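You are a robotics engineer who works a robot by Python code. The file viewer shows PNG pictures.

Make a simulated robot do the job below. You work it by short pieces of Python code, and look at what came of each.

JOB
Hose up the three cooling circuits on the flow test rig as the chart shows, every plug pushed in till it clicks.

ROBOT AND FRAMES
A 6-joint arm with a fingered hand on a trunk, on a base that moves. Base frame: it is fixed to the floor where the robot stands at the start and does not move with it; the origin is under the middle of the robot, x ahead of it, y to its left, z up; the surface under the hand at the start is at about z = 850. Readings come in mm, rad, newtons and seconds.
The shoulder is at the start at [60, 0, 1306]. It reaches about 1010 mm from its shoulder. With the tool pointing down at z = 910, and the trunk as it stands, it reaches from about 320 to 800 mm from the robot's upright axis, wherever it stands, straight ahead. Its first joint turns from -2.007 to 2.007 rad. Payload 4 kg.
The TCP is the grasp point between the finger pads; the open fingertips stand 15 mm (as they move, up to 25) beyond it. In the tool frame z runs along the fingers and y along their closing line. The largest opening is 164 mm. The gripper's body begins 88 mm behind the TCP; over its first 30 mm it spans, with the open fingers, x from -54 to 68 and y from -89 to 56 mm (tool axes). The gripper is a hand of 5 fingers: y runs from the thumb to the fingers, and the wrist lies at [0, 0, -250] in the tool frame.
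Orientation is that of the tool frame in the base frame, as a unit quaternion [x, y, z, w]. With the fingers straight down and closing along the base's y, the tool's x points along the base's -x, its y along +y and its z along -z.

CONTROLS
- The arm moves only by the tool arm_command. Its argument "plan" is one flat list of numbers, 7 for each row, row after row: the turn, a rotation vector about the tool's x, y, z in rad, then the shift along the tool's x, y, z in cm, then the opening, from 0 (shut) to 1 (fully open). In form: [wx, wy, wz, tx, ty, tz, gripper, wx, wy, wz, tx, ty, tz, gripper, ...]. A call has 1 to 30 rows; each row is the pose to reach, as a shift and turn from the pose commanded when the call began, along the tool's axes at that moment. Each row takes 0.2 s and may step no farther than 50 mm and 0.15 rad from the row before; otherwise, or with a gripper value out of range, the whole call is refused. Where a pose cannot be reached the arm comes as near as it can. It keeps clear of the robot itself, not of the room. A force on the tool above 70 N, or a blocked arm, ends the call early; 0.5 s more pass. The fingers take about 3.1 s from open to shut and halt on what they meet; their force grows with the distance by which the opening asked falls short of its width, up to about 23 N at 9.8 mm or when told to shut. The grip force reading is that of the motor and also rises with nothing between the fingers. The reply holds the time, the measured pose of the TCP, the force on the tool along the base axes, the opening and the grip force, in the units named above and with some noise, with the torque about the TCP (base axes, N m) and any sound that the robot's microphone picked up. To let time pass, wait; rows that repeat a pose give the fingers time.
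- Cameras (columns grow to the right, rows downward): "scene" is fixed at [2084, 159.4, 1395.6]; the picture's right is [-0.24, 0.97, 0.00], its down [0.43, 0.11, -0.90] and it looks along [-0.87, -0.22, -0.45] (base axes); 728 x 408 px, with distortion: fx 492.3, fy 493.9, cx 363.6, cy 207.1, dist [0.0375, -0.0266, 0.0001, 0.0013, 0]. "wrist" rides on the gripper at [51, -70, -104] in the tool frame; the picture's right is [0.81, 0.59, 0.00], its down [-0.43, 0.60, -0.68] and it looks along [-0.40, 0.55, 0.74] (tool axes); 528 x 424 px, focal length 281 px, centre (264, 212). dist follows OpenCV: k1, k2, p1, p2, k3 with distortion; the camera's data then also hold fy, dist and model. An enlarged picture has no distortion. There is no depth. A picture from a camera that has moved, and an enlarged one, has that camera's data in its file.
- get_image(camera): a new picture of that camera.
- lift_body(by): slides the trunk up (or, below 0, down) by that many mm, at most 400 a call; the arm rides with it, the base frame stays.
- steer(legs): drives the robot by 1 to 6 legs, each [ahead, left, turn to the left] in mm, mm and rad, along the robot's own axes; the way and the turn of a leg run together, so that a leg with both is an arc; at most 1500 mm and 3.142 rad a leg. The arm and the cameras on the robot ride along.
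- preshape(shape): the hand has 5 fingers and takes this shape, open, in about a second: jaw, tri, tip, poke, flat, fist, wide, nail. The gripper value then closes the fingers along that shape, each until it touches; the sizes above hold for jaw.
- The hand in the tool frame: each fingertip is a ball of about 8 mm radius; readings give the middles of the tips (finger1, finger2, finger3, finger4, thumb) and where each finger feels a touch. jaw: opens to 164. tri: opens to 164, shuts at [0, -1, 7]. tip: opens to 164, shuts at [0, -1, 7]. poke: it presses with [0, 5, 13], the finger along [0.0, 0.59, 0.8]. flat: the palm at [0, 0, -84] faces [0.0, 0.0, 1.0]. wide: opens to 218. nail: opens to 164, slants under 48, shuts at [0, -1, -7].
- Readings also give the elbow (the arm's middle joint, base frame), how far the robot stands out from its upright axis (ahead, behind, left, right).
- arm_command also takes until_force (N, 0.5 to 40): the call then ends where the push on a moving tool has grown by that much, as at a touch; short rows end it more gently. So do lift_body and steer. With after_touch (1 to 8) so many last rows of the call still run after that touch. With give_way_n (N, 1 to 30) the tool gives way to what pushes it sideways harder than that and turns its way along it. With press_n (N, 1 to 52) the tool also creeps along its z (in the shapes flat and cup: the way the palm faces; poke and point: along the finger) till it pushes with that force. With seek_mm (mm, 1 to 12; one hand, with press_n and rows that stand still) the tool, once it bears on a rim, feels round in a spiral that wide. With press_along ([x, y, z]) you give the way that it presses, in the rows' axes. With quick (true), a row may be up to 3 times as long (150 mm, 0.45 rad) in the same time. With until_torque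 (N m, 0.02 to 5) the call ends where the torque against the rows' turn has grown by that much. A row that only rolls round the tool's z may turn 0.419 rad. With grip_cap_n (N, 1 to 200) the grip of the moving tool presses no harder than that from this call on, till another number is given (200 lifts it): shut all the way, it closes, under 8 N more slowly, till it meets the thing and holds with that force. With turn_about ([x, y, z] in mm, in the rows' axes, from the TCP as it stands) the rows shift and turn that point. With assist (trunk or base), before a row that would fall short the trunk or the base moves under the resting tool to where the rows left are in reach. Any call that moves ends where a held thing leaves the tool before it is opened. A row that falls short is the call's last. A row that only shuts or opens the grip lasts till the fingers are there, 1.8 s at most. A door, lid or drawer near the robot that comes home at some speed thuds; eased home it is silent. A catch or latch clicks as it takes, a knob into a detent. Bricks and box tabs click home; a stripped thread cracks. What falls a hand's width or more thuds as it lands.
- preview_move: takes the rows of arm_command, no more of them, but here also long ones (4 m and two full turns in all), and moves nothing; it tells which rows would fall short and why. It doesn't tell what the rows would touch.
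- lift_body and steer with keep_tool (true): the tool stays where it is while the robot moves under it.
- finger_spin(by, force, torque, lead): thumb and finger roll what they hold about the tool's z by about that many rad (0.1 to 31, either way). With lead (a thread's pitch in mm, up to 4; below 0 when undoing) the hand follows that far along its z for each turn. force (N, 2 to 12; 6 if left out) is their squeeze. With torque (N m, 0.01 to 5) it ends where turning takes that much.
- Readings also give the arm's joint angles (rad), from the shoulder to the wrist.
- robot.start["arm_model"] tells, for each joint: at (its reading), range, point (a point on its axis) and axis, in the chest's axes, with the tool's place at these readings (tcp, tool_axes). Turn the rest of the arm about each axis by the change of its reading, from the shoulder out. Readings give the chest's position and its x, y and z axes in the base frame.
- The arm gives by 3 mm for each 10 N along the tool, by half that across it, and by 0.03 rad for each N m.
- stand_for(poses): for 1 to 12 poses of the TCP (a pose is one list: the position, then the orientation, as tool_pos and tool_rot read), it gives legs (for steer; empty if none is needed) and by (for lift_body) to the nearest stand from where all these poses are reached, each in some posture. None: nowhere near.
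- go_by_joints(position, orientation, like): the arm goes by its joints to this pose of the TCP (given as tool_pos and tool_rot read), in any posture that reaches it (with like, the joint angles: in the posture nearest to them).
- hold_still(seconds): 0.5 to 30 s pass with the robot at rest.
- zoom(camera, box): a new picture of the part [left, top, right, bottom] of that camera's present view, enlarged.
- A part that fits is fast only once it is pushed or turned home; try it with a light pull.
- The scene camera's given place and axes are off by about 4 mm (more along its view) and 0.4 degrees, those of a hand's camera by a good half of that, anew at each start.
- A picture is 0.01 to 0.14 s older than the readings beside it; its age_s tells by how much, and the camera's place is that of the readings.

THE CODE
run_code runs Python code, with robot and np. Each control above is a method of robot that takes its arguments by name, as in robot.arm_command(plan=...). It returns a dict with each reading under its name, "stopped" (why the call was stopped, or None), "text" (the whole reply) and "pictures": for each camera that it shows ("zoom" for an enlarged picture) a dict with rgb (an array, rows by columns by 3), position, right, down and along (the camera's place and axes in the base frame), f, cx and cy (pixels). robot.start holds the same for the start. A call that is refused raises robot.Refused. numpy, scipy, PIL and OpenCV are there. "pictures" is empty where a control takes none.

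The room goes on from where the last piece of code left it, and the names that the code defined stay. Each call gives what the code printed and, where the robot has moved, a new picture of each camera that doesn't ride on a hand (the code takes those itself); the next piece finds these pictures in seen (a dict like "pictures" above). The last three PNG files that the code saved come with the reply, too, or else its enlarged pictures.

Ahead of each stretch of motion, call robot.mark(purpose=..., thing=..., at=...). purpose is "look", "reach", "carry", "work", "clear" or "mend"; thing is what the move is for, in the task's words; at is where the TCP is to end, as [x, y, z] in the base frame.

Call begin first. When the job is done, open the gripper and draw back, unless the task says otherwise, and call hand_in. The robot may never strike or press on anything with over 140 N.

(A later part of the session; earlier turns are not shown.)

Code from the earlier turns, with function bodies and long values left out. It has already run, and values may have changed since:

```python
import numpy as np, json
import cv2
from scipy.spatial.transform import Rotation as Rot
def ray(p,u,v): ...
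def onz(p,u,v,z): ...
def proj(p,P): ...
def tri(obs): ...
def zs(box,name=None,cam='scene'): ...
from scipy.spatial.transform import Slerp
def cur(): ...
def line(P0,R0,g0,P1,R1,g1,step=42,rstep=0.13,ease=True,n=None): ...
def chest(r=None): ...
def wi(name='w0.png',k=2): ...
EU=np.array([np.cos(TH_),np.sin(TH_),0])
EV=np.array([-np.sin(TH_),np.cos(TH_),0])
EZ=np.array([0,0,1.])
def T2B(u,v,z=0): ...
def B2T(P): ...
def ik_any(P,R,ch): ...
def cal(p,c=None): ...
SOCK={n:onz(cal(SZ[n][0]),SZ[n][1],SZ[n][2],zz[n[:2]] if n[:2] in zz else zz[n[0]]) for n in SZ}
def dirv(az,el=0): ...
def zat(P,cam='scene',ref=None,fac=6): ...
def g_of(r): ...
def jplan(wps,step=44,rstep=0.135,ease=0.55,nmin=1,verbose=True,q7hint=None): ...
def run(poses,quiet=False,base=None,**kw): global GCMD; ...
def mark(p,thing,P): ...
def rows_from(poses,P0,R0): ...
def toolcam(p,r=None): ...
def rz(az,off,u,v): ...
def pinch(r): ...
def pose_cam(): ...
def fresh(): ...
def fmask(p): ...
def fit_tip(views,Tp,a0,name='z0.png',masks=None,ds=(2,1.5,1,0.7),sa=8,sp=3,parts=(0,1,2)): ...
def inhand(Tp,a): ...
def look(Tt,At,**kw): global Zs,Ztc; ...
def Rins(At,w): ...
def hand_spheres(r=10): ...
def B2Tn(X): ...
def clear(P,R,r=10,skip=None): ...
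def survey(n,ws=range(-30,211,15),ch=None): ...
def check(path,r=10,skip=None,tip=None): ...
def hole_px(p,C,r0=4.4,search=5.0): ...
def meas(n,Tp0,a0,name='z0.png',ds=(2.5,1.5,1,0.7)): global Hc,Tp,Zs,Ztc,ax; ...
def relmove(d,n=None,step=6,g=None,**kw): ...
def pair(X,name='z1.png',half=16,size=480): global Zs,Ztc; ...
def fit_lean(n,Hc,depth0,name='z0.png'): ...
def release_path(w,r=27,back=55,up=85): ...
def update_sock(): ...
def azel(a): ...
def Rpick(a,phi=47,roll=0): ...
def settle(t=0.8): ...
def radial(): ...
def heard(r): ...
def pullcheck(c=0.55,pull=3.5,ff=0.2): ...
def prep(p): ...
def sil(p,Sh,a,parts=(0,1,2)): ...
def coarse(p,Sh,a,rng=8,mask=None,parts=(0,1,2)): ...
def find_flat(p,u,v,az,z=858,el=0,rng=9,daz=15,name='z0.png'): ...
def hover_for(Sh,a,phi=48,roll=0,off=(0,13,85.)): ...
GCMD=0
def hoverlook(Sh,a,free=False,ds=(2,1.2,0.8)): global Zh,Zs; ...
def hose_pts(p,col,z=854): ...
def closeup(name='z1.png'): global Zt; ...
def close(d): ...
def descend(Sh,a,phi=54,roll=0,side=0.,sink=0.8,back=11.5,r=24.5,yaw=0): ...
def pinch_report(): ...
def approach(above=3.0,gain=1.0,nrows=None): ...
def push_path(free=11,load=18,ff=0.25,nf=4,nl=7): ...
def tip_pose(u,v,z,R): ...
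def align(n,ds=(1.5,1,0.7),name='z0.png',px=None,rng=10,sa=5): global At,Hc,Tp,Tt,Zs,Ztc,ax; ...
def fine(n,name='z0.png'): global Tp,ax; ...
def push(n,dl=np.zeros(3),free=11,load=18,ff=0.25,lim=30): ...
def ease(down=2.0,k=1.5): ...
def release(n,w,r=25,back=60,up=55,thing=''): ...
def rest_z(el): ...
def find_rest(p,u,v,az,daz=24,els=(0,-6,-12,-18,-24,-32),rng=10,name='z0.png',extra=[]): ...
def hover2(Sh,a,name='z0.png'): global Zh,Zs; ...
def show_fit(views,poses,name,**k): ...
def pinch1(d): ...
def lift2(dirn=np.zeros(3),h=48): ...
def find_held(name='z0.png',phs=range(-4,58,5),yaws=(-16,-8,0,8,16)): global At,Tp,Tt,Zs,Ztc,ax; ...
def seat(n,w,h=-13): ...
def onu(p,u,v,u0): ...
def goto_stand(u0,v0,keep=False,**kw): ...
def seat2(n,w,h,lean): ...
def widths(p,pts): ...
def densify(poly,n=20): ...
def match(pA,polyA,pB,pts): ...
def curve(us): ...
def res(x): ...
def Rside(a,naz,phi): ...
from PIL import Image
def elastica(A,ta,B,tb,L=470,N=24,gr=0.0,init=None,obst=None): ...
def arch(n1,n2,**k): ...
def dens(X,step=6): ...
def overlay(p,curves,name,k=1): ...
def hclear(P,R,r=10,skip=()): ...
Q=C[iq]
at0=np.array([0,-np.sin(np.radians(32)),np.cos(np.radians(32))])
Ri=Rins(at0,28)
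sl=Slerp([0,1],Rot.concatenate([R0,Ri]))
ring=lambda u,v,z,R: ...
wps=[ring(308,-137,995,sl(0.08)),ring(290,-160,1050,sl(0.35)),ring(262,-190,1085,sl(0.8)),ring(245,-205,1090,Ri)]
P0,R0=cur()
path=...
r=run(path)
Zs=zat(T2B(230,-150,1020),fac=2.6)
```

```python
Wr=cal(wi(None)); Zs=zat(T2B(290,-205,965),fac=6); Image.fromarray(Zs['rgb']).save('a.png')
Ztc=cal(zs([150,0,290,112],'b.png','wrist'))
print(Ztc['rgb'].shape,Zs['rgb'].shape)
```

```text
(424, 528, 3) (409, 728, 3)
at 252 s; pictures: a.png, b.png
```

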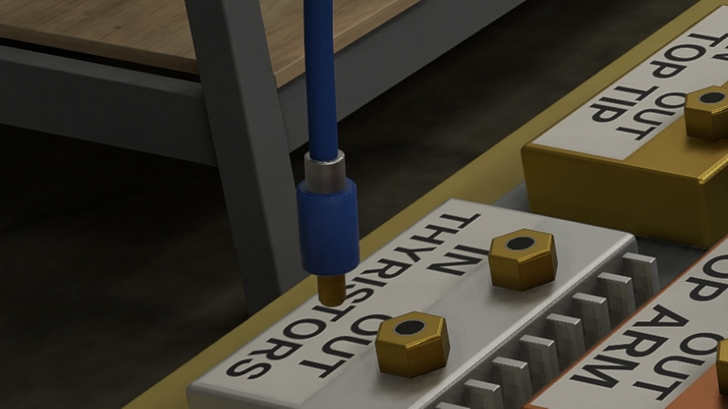

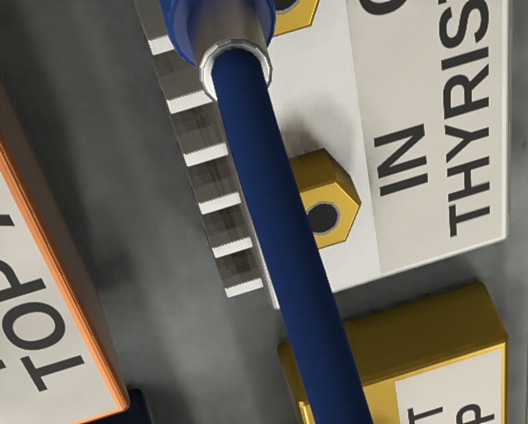

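```python
Fe,e=tri([(Zs,324,156.5),(Ztc,236,73)]); print(B2T(Fe),e)
def plane(p,a,b):
    o,d1=ray(p,*a); _,d2=ray(p,*b); n=np.cross(d1,d2); return n/np.linalg.norm(n)
a=np.cross(plane(Zs,(324,156),(331.5,300)),plane(Ztc,(236,73),(292,250))); a/=np.linalg.norm(a); a*=-np.sign(a[2]); print(azel(a))
Tp=Fe+49*a; print(B2T(Tp),proj(Zs,Tp)); Tt,At=inhand(Tp,a); print(Tt,At)
for p,n in ((Zs,'s'),(Ztc,'w')):
    h=hole_px(p,SOCK['THi']); print(n,h,proj(p,SOCK['THi']))
print(B2T(cur()[0]))
for dz in (0,): 
    for h in (8,-10,-100):
        R=cur()[1]; P=SOCK['THi']+h*EZ-R.apply(Tt); print(h,B2T(P),ik_any(P,R,chest())[1],clear(P,R,14,'THi'),hclear(P,R,14,('B2',)))
```

```text
[ 301.04 -205.98  987.36] [0.27574667119789614, 0.2757466711979359]
(np.float64(344.11105495688975), np.float64(-82.30600689661425))
[ 307.35 -207.78  938.8 ] [332.54 306.03]
[ 17.33 -95.45 127.94] [ 0.09 -0.61  0.79]
s (array([519.93, 243.  ]), np.float64(5.241787835507715), 0.3553910255432129) [520.16 243.18]
w (array([321.29, 217.86]), np.float64(5.102533507128123), 0.3150656819343567) [318.8  214.37]
[ 287.1  -198.13 1097.79]
8 [ 173.51 -217.74 1064.49] 0.38685672490492684 (127, 'TAi*') {'B1': (49, 140)}
-10 [ 173.51 -217.74 1046.49] 0.413251481324447 (113, 'TAi*') {'B1': (47, 135)}
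-100 [ 173.51 -217.74  956.49] 0.5202104400027195 (45, 'TA') {'B1': (36, 125)}
at 252 s; pictures: none, as the robot has not moved
```

```python
P0,R0=cur(); Rc,_=Rot.align_vectors([-EZ],[a]); Ri=Rot.from_rotvec(Rc.as_rotvec()*0.7)*R0
t=B2T(SOCK['THi'])
wps=[tip_pose(250,-220,930,Ri),tip_pose(t[0]+2,t[1],t[2]+14,Ri)]
path=jplan(wps,step=20); check(path)
mark('mend','blue plug to THYRISTORS IN',wps[-1][0])
r=run(path); print(heard(r)); settle(1.0); fresh()
Wr=cal(wi('c.png')); Zs=zat(SOCK['THi']+40*EZ,fac=6); Ztc=cal(zs([150,0,290,112],None,'wrist'))
Image.fromarray(np.hstack([np.pad(Zs['rgb'],((0,15),(0,0),(0,0))),Ztc['rgb']])).save('a.png')
```

```text
rows 8 joint margins [1.88 1.24 0.7  2.22 0.27 1.64] q end [ 0.03  1.08  0.    0.74 -0.63  1.1   1.25]
min clearance (134, 'TAi*') at row 8 of 8
t 253.8 stop None pos [1297.4, -349.4, 1073.0] F [-0.6, 0.6, -0.5] T [-0.02, -0.07, -0.05] w 13.3 gf 0.1 q [0.023, 1.07, 0.0, 0.761, -0.644, 1.098, 1.26]
[]
at 255 s; pictures: scene, c.png, a.png
```

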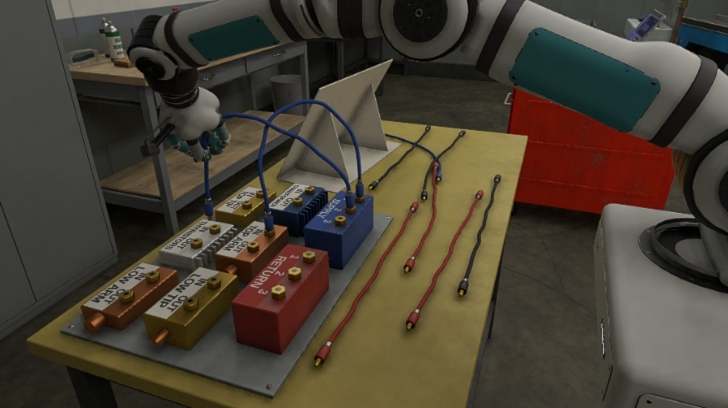

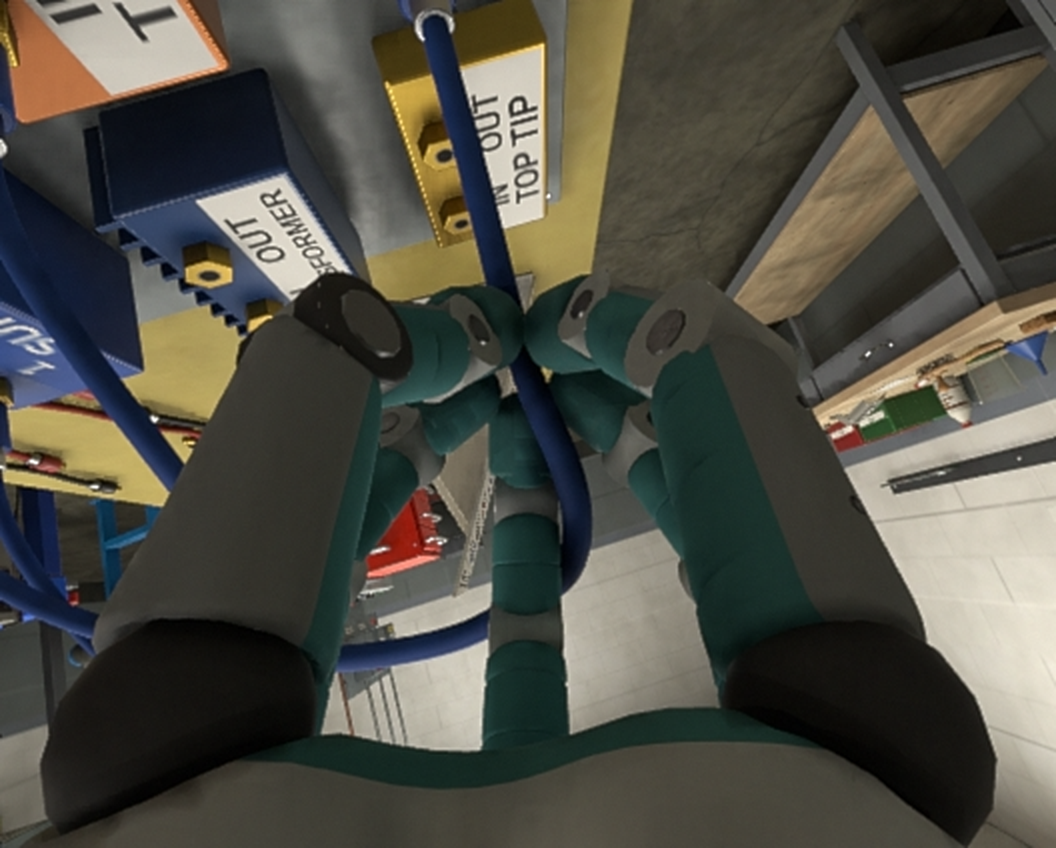

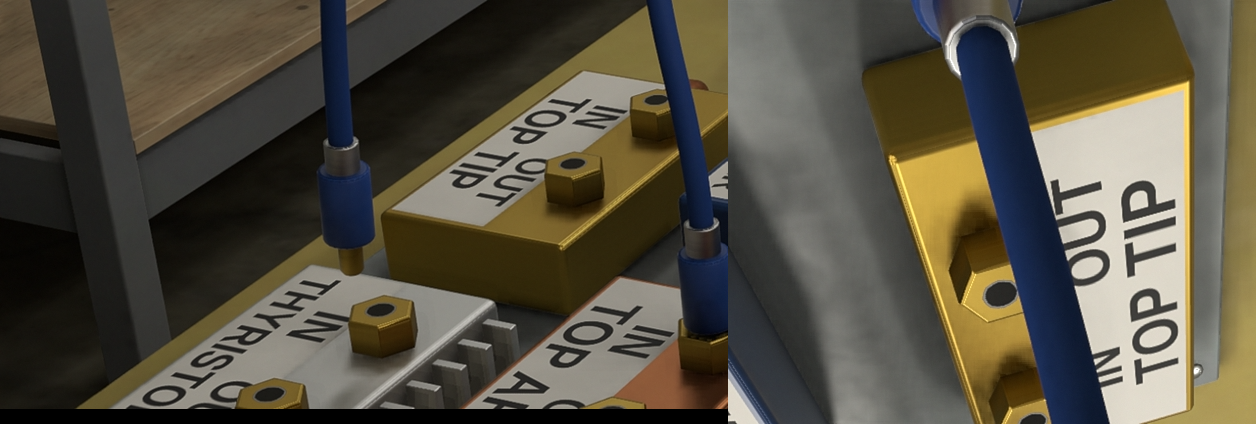

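```python
Fe,e=tri([(Zs,341,143),(Ztc,253.5,49)]); print(B2T(Fe),e)
a=np.cross(plane(Zs,(341,143),(352,270)),plane(Ztc,(253.5,49),(300,230))); a/=np.linalg.norm(a); a*=-np.sign(a[2]); print(azel(a))
Tp=Fe+49*a; print(B2T(Tp),proj(Zs,Tp)); Tt,At=inhand(Tp,a); print(Tt,At)
h=hole_px(Zs,SOCK['THi']); print(h,proj(Zs,SOCK['THi']))
for n in ('TTo','TTi'): print(n,hole_px(Ztc,SOCK[n])[0],proj(Ztc,SOCK[n]))
print(B2T(SOCK['THi'])-B2T(Tp))
```

```text
[ 197.44 -229.92  962.15] [0.05265921813457272, 0.05265921813454279]
(np.float64(286.077909427318), np.float64(-86.33472812678525))
[ 198.31 -232.93  913.25] [352.3  272.04]
[ 23.26 -94.45 128.14] [ 0.13 -0.57  0.81]
(array([380.09, 309.39]), np.float64(5.242460507765412), 0.3554840385913849) [380.34 309.25]
TTo [272.52 293.71] [271.73 292.68]
TTi [303.77 423.  ] [304.27 421.07]
[ -4.54   5.55 -15.75]
at 255 s; pictures: none, as the robot has not moved
```

```python
Hc=SOCK['THi'].copy(); ax=a.copy()
r=run(approach(3.0,0.0,3)); settle(1.0); fresh()
Wr=cal(wi(None)); Zs=zat(SOCK['THi']+30*EZ,fac=6); Ztc=cal(zs([150,0,290,112],None,'wrist'))
c=proj(Zs,SOCK['THi']+25*EZ).astype(int); im=cv2.resize(Zs['rgb'][c[1]-106:c[1]+106,c[0]-60:c[0]+60],None,fx=4,fy=4,interpolation=cv2.INTER_CUBIC); print(c-[60,106])
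Image.fromarray(np.hstack([(255*(im/255.)**0.7).astype(np.uint8),cv2.resize(Ztc['rgb'],None,fx=2,fy=2,interpolation=cv2.INTER_CUBIC)[:,200:800]])).save('a.png')
```

```text
t 255.9 stop None pos [1292.7, -345.9, 1060.8] F [-0.3, 0.1, -0.3] T [-0.02, 0.0, -0.03] w 12.4 gf 0.0 q [0.03, 1.061, 0.0, 0.81, -0.656, 1.065, 1.283]
[304 108]
at 258 s; pictures: scene, a.png
```

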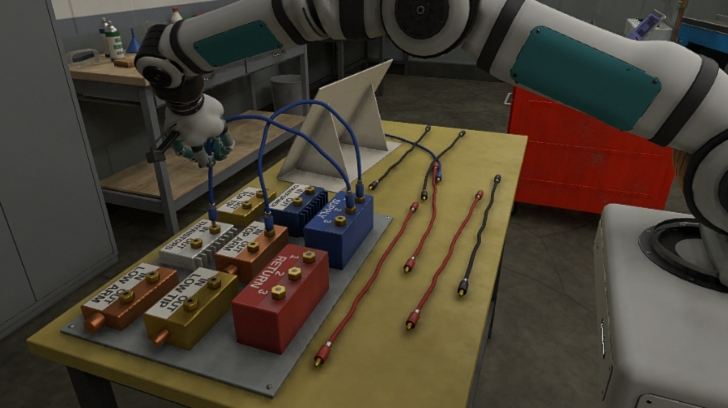

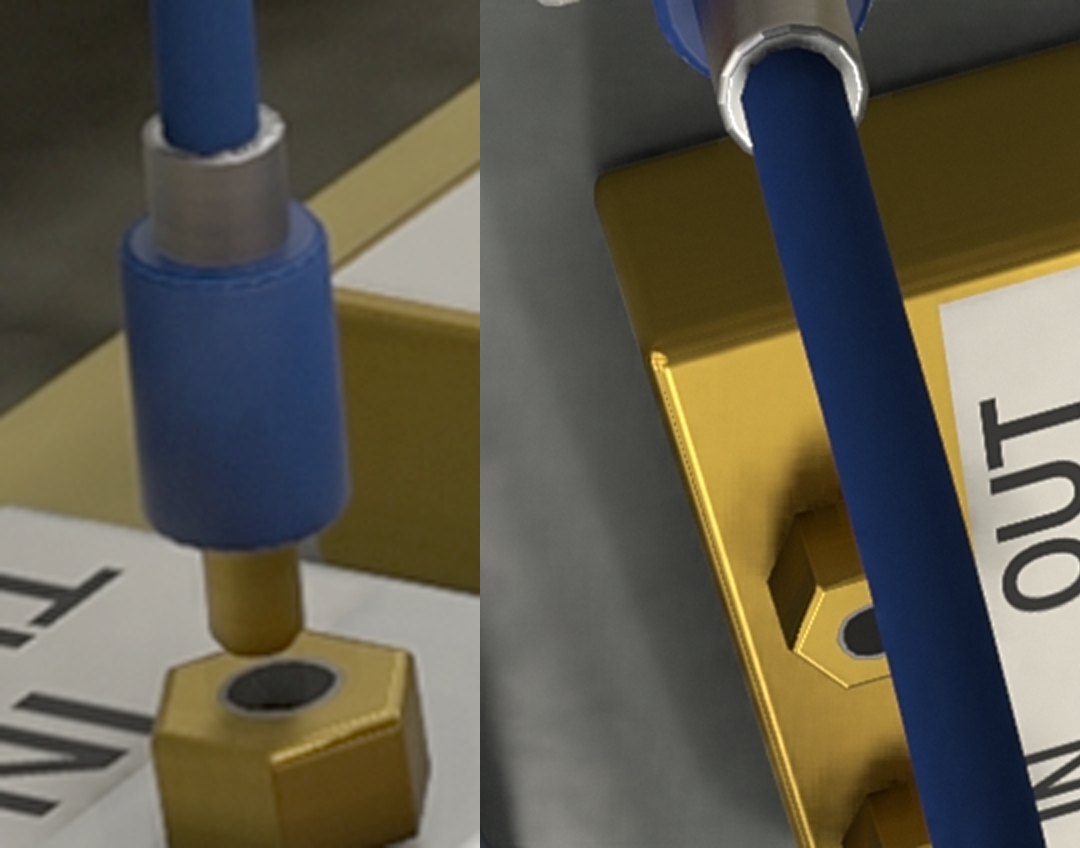

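```python
Fe,e=tri([(Zs,357.4,140.3),(Ztc,256.3,49.5)]); print(B2T(Fe),e)
a=np.cross(plane(Zs,(357.4,140.3),(368,268)),plane(Ztc,(256.3,49.5),(303,230))); a/=np.linalg.norm(a); a*=-np.sign(a[2]); print(azel(a))
Tp=Fe+49*a; print(B2T(Tp),proj(Zs,Tp)); d=SOCK['THi']-Tp; print(B2T(SOCK['THi'])-B2T(Tp))
P0,R0=cur(); dl=np.r_[d[:2],0]
path=[(P0+dl,R0,GCMD),(P0+dl,R0,GCMD)]+[(P0+dl-EZ*z,R0,GCMD) for z in (2,5,8,11,14)]
r=run(path); settle(0.6); fresh()
def sview(X,name='a.png',fac=6,half=(80,120),k=3):
    global Zs
    Zs=zat(X,fac=fac); c=proj(Zs,X).astype(int); im=cv2.resize(Zs['rgb'][max(0,c[1]-half[1]):c[1]+half[1],max(0,c[0]-half[0]):c[0]+half[0]],None,fx=k,fy=k,interpolation=cv2.INTER_CUBIC)
    Image.fromarray((255*(im/255.)**0.7).astype(np.uint8)).save(name)
sview(SOCK['THi']+25*EZ)
```

```text
[ 193.8  -224.87  951.55] [0.505587326551764, 0.5055873265520161]
(np.float64(287.76789258736557), np.float64(-86.37010570448145))
[ 194.74 -227.83  902.65] [369.12 267.3 ]
[-0.98  0.44 -5.15]
t 259.5 stop None pos [1292.1, -343.7, 1047.9] F [-0.7, 0.3, 1.4] T [-0.01, -0.02, -0.04] w 11.6 gf 0.0 q [0.031, 1.077, 0.0, 0.813, -0.661, 1.049, 1.295]
at 259 s; pictures: scene, a.png
```

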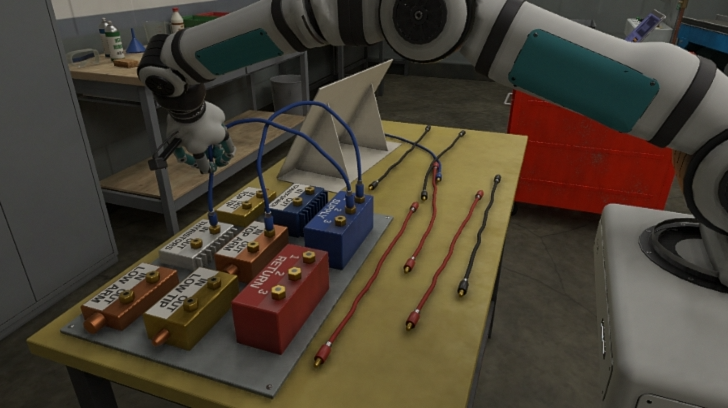

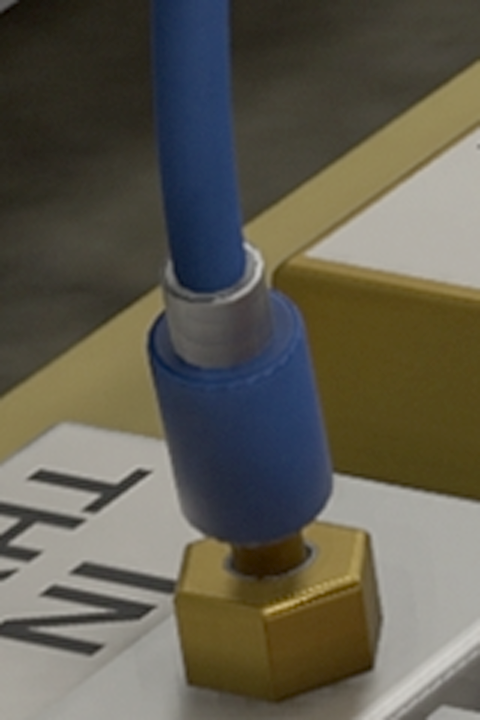

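```python
P0,R0=cur()
path=[(P0-EZ*z+EV*min(z,6)*0.5,R0,g_of(16)) for z in (3,7,12,17,22)]
mark('work','blue plug, THYRISTORS IN',SOCK['THi']+42*EZ)
r=run(path); print(r['fingertips']); settle(0.4); fresh()
sview(SOCK['THi']+90*EZ,fac=4,half=(160,200),k=2); wi('b.png')
```

```text
t 260.9 stop None pos [1292.7, -341.4, 1026.0] F [-0.2, 0.1, 1.2] T [0.0, 0.0, 0.0] w 16.9 gf 0.1 q [0.031, 1.091, 0.0, 0.845, -0.679, 1.012, 1.326]
[[14.3, -4.4, 6.7], [9.5, 12.8, 7.2], [-9.8, 14.0, 7.3], [-14.5, -4.9, 6.0], [0.1, -16.3, 6.0]]
at 261 s; pictures: scene, a.png, b.png
```

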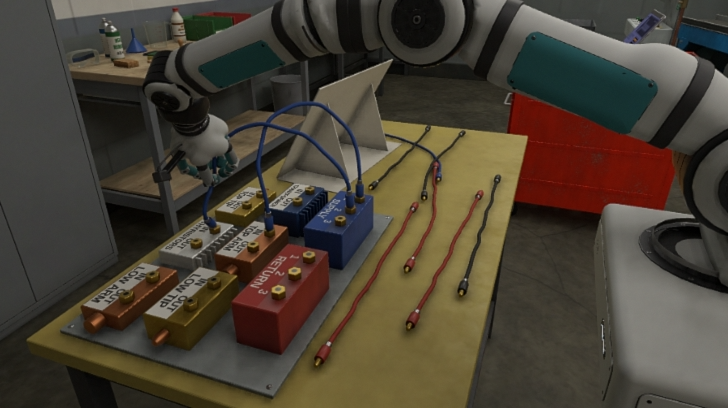

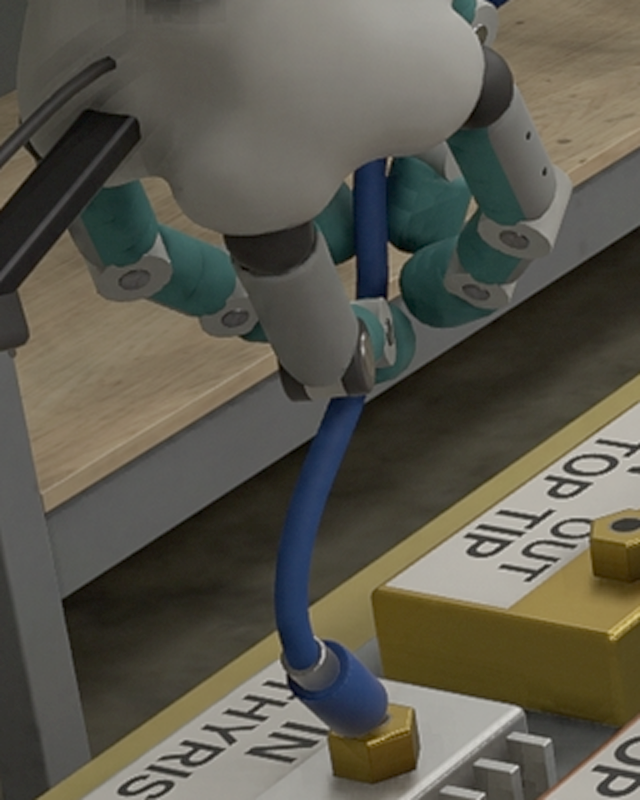

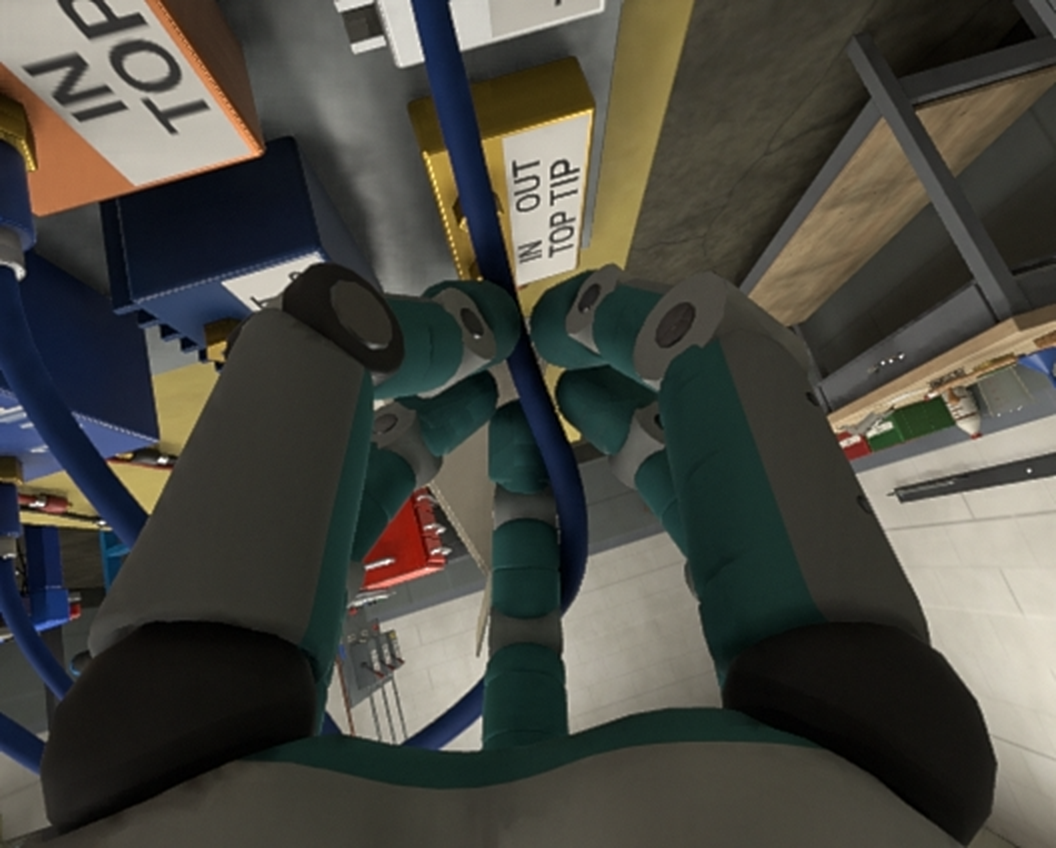

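```python
P0,R0=cur(); S2t=B2T(SOCK['S2'])
def pol(az,d,z,pitch,R=R0,g=g_of(14)):
    Rp=Rot.from_rotvec(np.cross(-EZ,dirv(25))*np.radians(pitch))*R
    return T2B(S2t[0]+d*np.cos(np.radians(az)),S2t[1]+d*np.sin(np.radians(az)),z)-Rp.apply([0,0,7]),Rp,g
wps=[(P0+55*EZ,R0,g_of(14)),pol(312,262,1095,10),pol(342,275,1085,38),pol(10,310,1040,62),pol(22,350,995,72)]
path=jplan(wps,step=36); check(path); print([hclear(P,R,14,('B2',))['B1'] for P,R,g in path[::3]])
for P,R,g in wps: print(B2T(P).round(),np.round(azel(R.apply([0,0,-1]))),np.round(azel(R.apply(At))),B2T(P+R.apply(Tt)).round())
print(ik_any(*pol(22,450,985,72)[:2],chest()))
```

```text
rows 18 joint margins [1.83 0.79 0.54 2.19 0.23 1.69] q end [0.12 0.48 0.   2.02 0.56 1.11 0.53]
min clearance (73, 'R3*') at row 16 of 18
[(43, 142), (56, 180), (72, 221), (120, 253), (171, 265), (156, 288)]
[ 185. -214. 1081.] [23. 54.] [286. -86.] [ 191. -225.  920.]
[ 281. -155. 1101.] [22. 64.] [  4. -80.] [ 313. -154.  944.]
[ 364.  -47. 1092.] [244.  88.] [ 19. -52.] [460. -16. 966.]
[ 406.   91. 1046.] [208.  64.] [ 21. -29.] [540. 140. 972.]
[ 424.  168. 1001.] [207.  54.] [ 21. -19.] [568. 221. 952.]
(array([-0.08,  0.42,  0.  ,  2.16,  0.7 ,  0.98,  0.59]), np.float64(0.40853734967075583))
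at 261 s; pictures: none, as the robot has not moved
```

```python
mark('mend','blue hose, slide to the plug',wps[-1][0])
r=run(path); print(heard(r),r['fingertips']); settle(0.8); fresh()
Wr=cal(wi('a.png')); Zs=cal(zs([250,130,728,399],'b.png'))
```

```text
t 265.1 stop None pos [1568.9, 15.4, 999.6] F [0.1, -0.6, 0.0] T [0.01, -0.02, -0.02] w 14.9 gf 6.5 q [0.119, 0.473, 0.0, 2.032, 0.567, 1.101, 0.524]
[] [[11.2, -3.1, 5.4], [8.1, 8.7, 4.7], [-7.8, 6.4, 4.5], [-11.3, -4.7, 3.6], [0.3, -10.7, 3.0]]
at 266 s; pictures: scene, a.png, b.png
```

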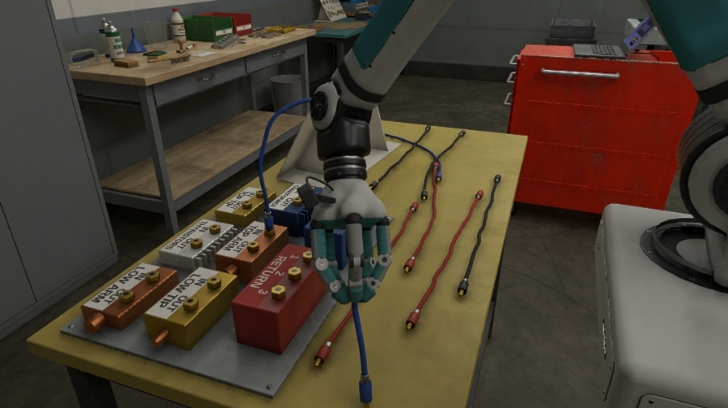

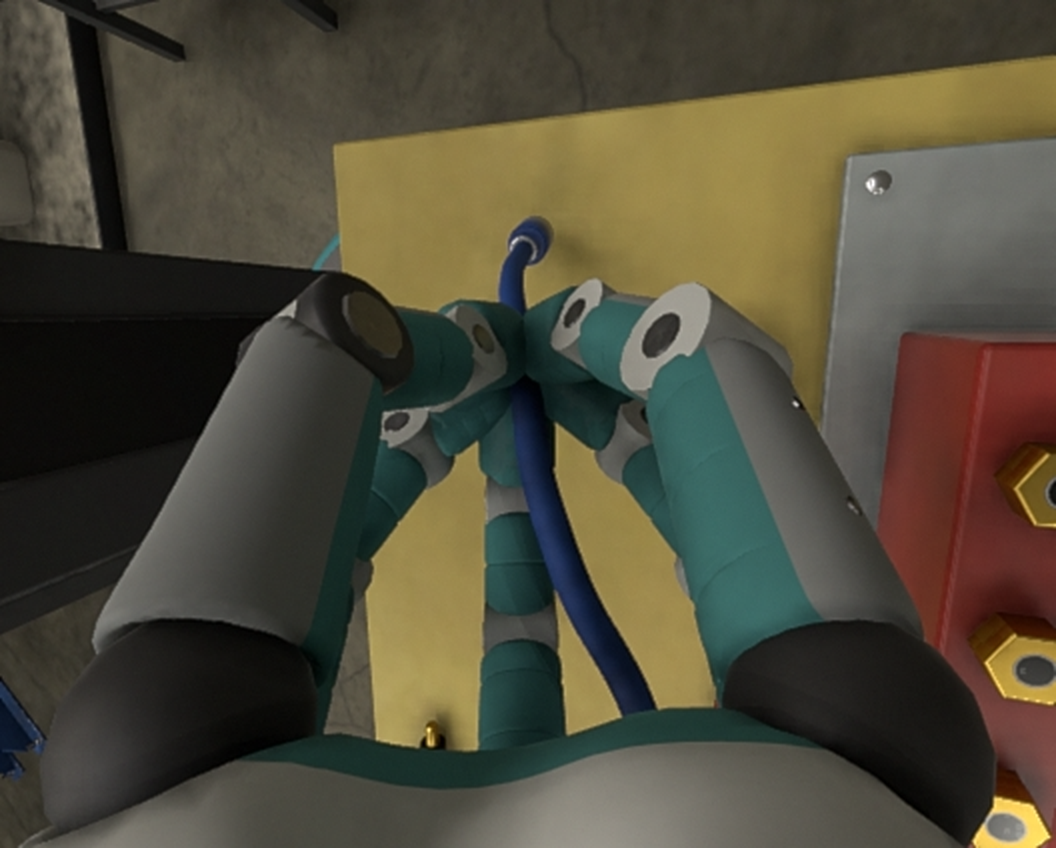

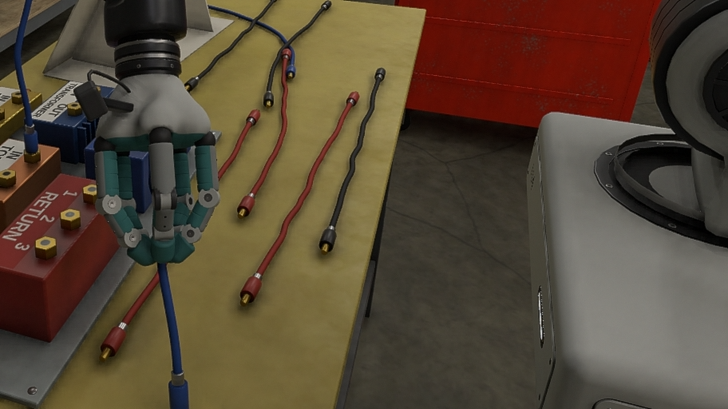

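```python
P0,R0=cur(); e=dirv(22)
path=[(P0+e*2,R0,g_of(15.6))]+[(P0+e*d,R0,g_of(15.6)) for d in np.arange(7,81,5)]
r=run(path,until_force=4); print(heard(r),r['fingertips'],cur()[0]-P0); settle(0.5); fresh()
Wr=cal(wi('a.png')); Zs=cal(zs([250,139,728,408],'b.png'))
```

```text
t 268.3 stop stopped in row 11: the force on the tool changed by as much as was asked; the commanded pose now lies on the row's line, as far along as the tool got pos [1605.0, 25.4, 1001.1] F [-4.8, -1.5, -0.3] T [0.01, 0.0, 0.0] w 15.2 gf 0.1 q [0.044, 0.436, 0.0, 2.087, 0.613, 1.061, 0.553]
[] [[15.1, -4.9, 6.4], [10.8, 12.5, 6.7], [-10.2, 12.6, 7.4], [-16.0, -5.4, 6.0], [0.3, -15.0, 6.9]] [37.25  9.5   3.16]
at 270 s; pictures: scene, a.png, b.png
```

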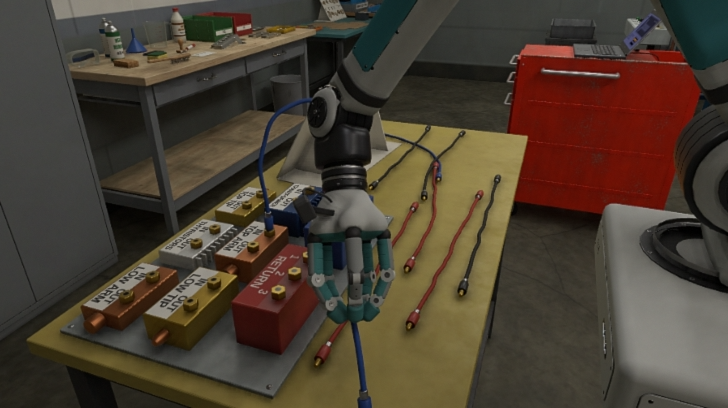

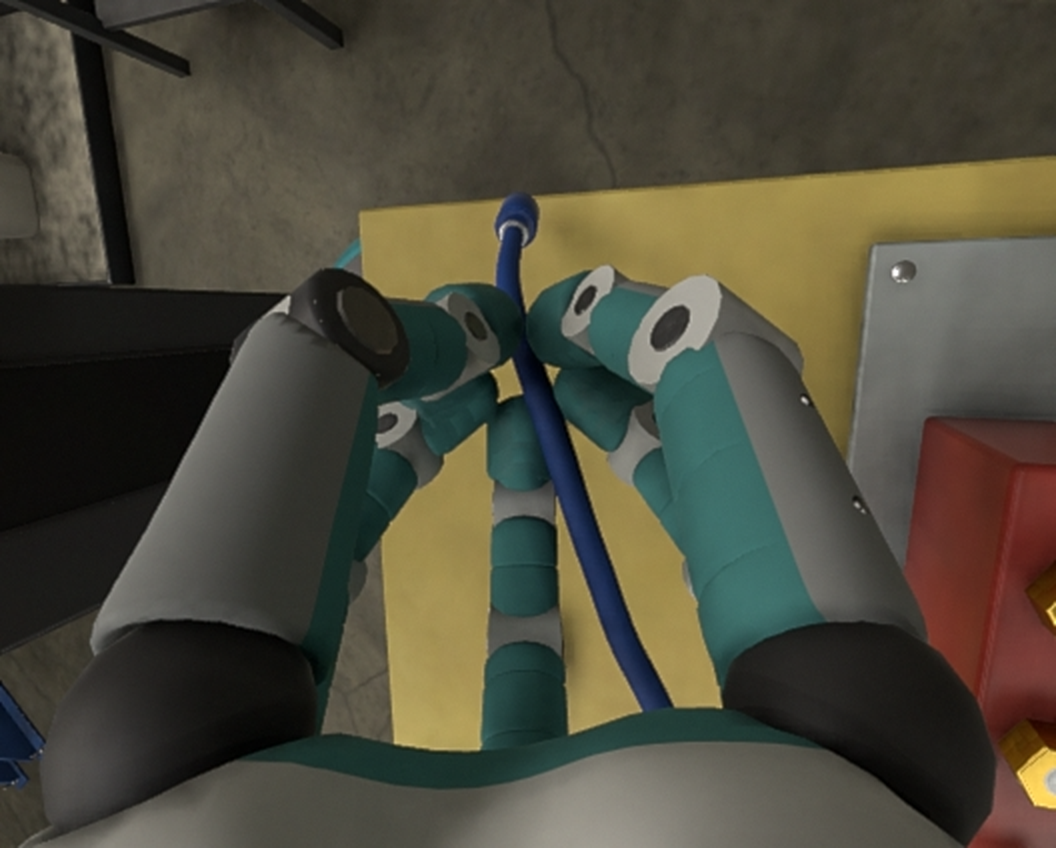

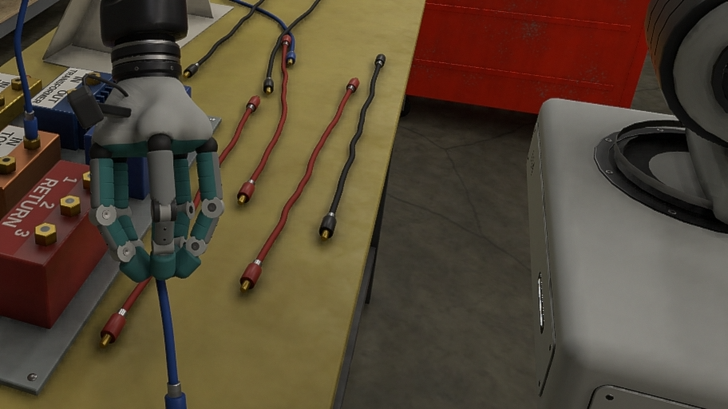

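```python
def pol2(az,d,z,R,g): return T2B(S2t[0]+d*np.cos(np.radians(az)),S2t[1]+d*np.sin(np.radians(az)),z)-R.apply([0,0,7]),R,g
Rp,_=Rpick(dirv(28,-15),42); print(np.degrees((cur()[1].inv()*Rp).as_rotvec()))
wps=[pol2(26,358,992,Rp,GCMD),pol2(28,332,962,Rp,GCMD),pol2(28,306,918,Rp,GCMD)]
path=jplan(wps,step=22); check(path); mark('mend','blue hose, lay the plug down',wps[-1][0])
r=run(path); print(heard(r),r['fingertips']); settle(0.5); fresh()
Wr=cal(wi('a.png')); Zs=cal(zs([250,139,728,408],'b.png'))
```

```text
[-2.72 -0.58  2.28]
rows 9 joint margins [1.73 0.73 0.45 2.26 0.35 2.43] q end [0.22 0.63 0.   2.02 0.51 0.97 0.44]
min clearance (52, 'table') at row 9 of 9
t 272.0 stop None pos [1515.5, 35.6, 924.0] F [0.2, -0.3, 0.3] T [-0.02, 0.01, 0.0] w 15.1 gf 0.1 q [0.218, 0.618, 0.0, 2.037, 0.517, 0.96, 0.445]
[] [[15.1, -4.9, 6.4], [9.1, 13.0, 6.0], [-10.3, 12.8, 5.9], [-16.0, -5.4, 6.0], [0.3, -15.0, 6.9]]
at 272 s; pictures: scene, a.png, b.png
```

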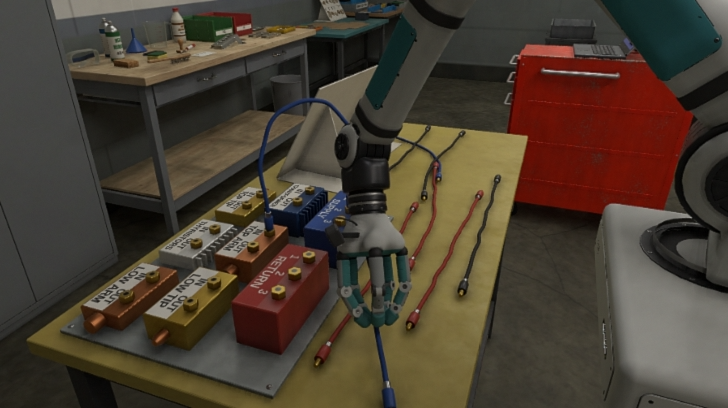

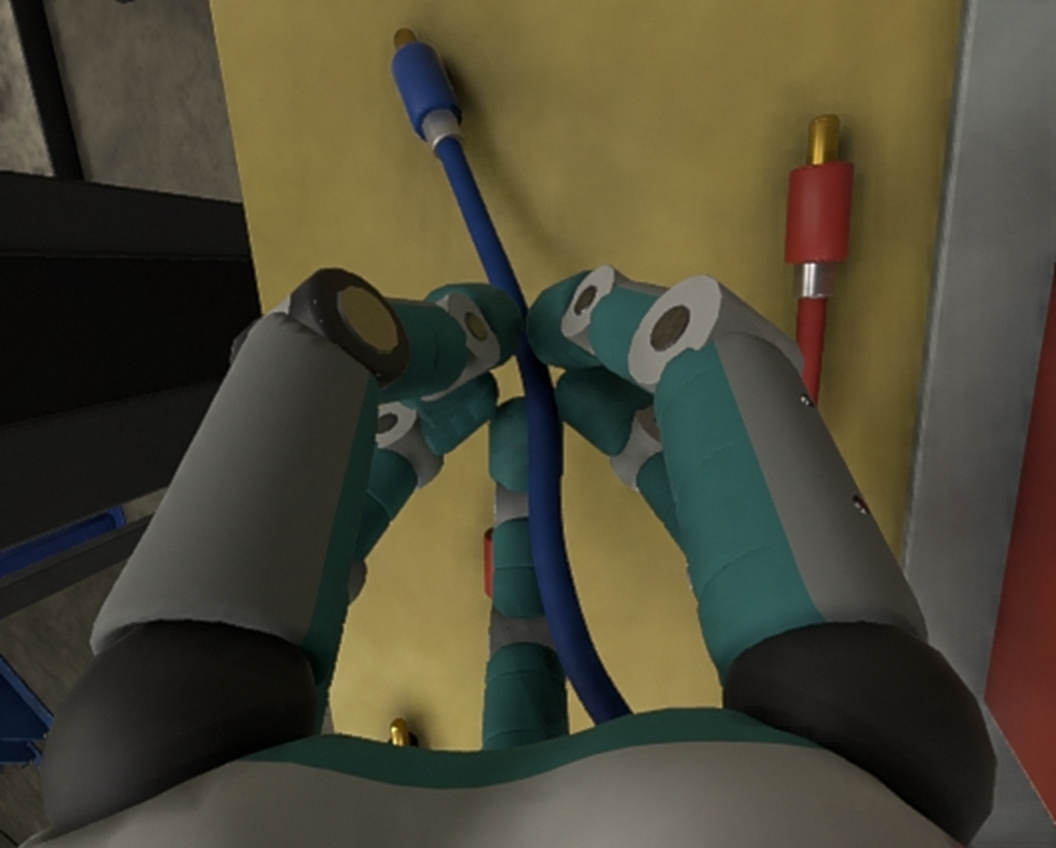

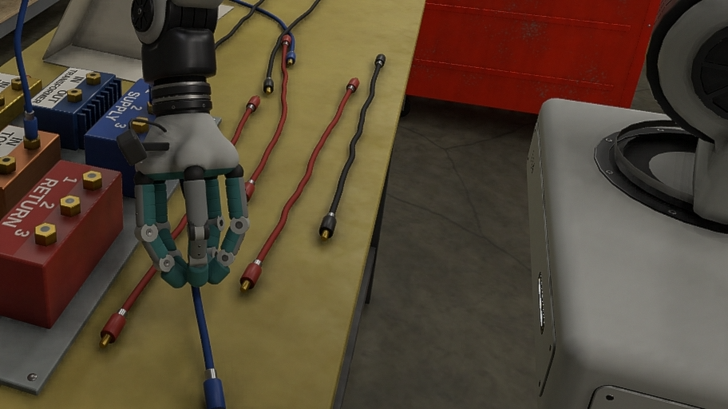

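```python
P0,R0=cur()
r=run([(P0,R0,g_of(30))],grip_cap_n=200); print(heard(r)); settle(1.0); fresh()
Wr=cal(wi('a.png')); Zs=cal(zs([250,139,728,408],'b.png'))
```

```text
t 273.2 stop None pos [1515.7, 35.6, 924.3] F [-0.6, -0.4, -0.7] T [0.02, -0.01, -0.03] w 44.4 gf 0.1 q [0.218, 0.616, 0.0, 2.037, 0.517, 0.96, 0.445]
[]
at 273 s; pictures: scene, a.png, b.png
```

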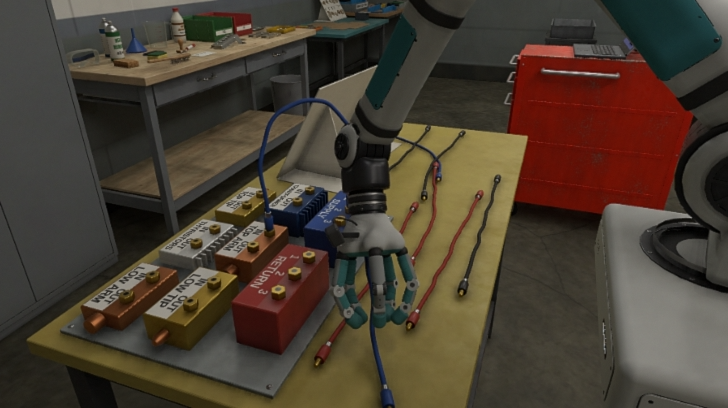

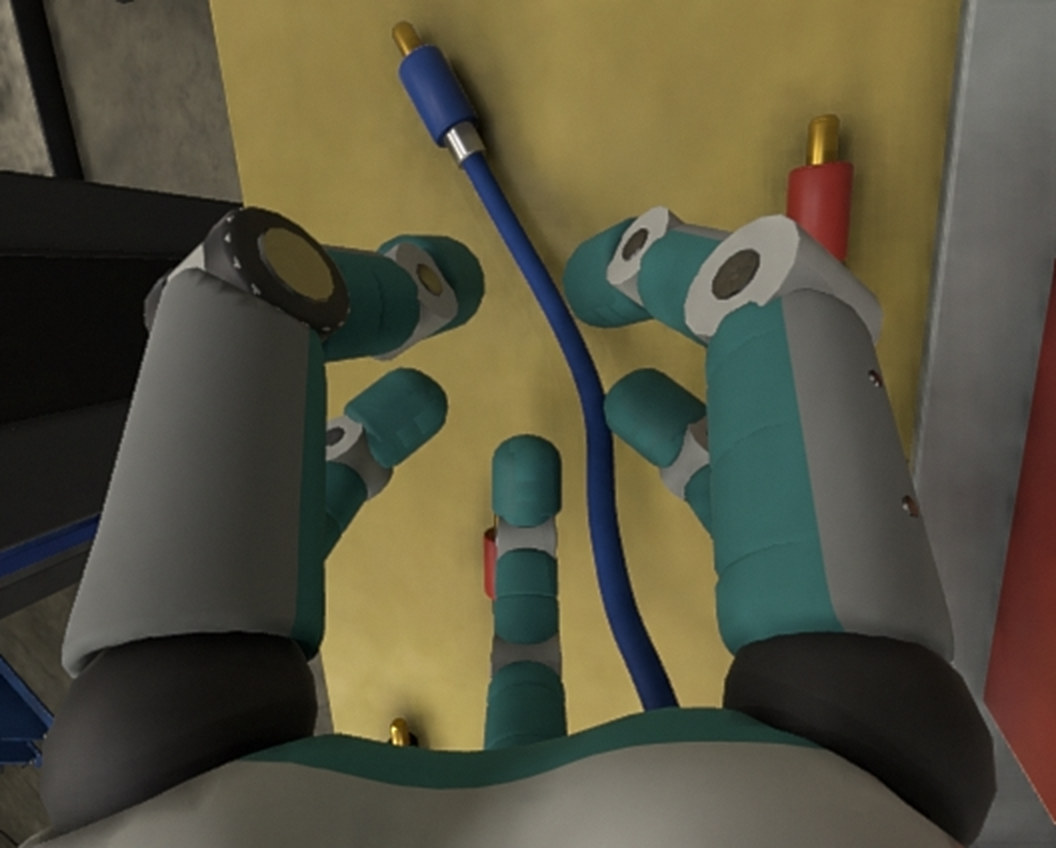

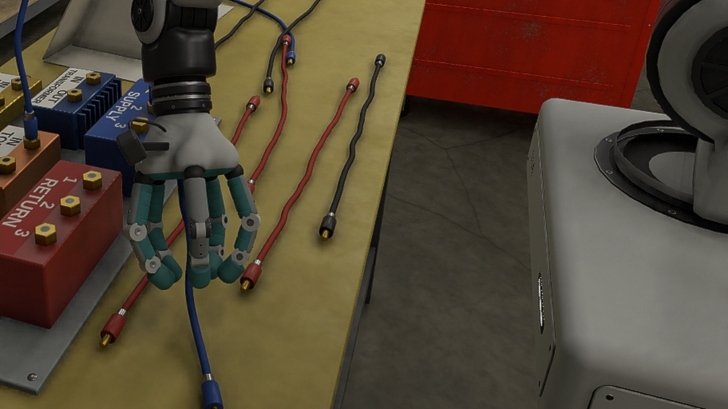

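```python
M=onz(Wr,216,46,860); M2=onz(Wr,202,16,857); t=B2T(M); print(t,azel(M2-M))
Zh=zat(M,'wrist',Wr,fac=3.5); Zs=zat(M)
Sh,a=find_rest(Zh,t[0],t[1],azel(M2-M)[0],daz=12,els=(0,-6,-12,-18),extra=[Zs]); print(B2T(Sh),azel(a))
path,nn=descend(Sh,a,phi=50,sink=1.8,back=12); print([B2T(P).round(1) for P,R,g in path]); check(path)
```

```text
[460.97 230.77 860.  ] (np.float64(25.606338867069145), np.float64(-7.53371082693062))
rest fits [(2.28, [447.2, 221.9, 28.6, -4.6, 1.9]), (2.15, [447.3, 221.2, 29.8, -9.3, 1.9]), (2.14, [448.0, 221.5, 29.9, -9.1, 2.5])]
[447.24 221.87 861.9 ] (np.float64(28.563478289452505), np.float64(-4.570177522139702))
[array([384.5, 189.9, 919.1]), array([399.5, 197.5, 915.3]), array([414.6, 205.2, 911.4]), array([429.6, 212.8, 907.5]), array([444.6, 220.4, 903.7]), array([447.1, 221.8, 889.4]), array([447.5, 222. , 881.3]), array([447.3, 221.9, 878.4]), array([447.2, 221.8, 877.4])]
min clearance (1, 'table') at row 9 of 9
at 273 s; pictures: z0.png
```

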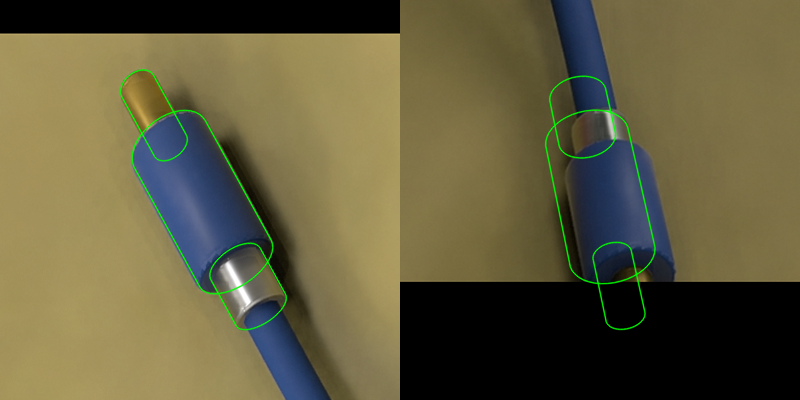

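```python
Sh,a=find_rest(Zh,t[0],t[1],28,daz=6,els=(0,-6,-12),name=None); print(B2T(Sh),azel(a))
R,nn=Rpick(a,50); Ph=Sh-12*a-R.apply([0,0.809*25.8,6.3])-nn*30-a*14
path=line(*cur(),GCMD,Ph,R,g_of(28),step=18); check(path); mark('mend','blue plug',Ph)
r=run(path); settle(0.6); fresh()
Wr=cal(wi('a.png')); Zh=zat(Sh+10*a,'wrist',Wr,fac=2.5); Zs=zat(Sh)
t=B2T(Sh+13*a); Sh,a=find_rest(Zh,t[0],t[1],azel(a)[0],daz=12,els=(0,-6,-12),name=None); print(B2T(Sh),azel(a)); show_fit([Zh,Zs],[(Sh,a)]*2,'z0.png')
```

```text
rest fits [(2.29, [445.9, 219.7, 29.5, -8.0, 5.3]), (2.27, [445.8, 219.9, 29.0, -5.8, 5.4]), (2.26, [446.2, 220.1, 29.2, -6.7, 5.0])]
[445.94 219.69 866.79] (np.float64(29.481851273395005), np.float64(-7.984873653979136))
min clearance (40, 'table') at row 5 of 6
t 275.0 stop None pos [1590.2, 61.1, 917.2] F [0.2, 0.5, -0.5] T [0.01, 0.01, 0.02] w 40.0 gf 0.0 q [0.065, 0.569, 0.0, 2.171, 0.632, 0.853, 0.442]
rest fits [(1.32, [450.9, 211.7, 29.6, -10.9, -0.0]), (1.21, [450.2, 212.2, 31.0, -3.2, -0.2]), (1.1, [452.4, 214.2, 24.8, -0.0, -0.0])]
[450.9  211.67 862.71] (np.float64(29.644025116013893), np.float64(-10.866156678039715))
at 275 s; pictures: scene, a.png, z0.png
```

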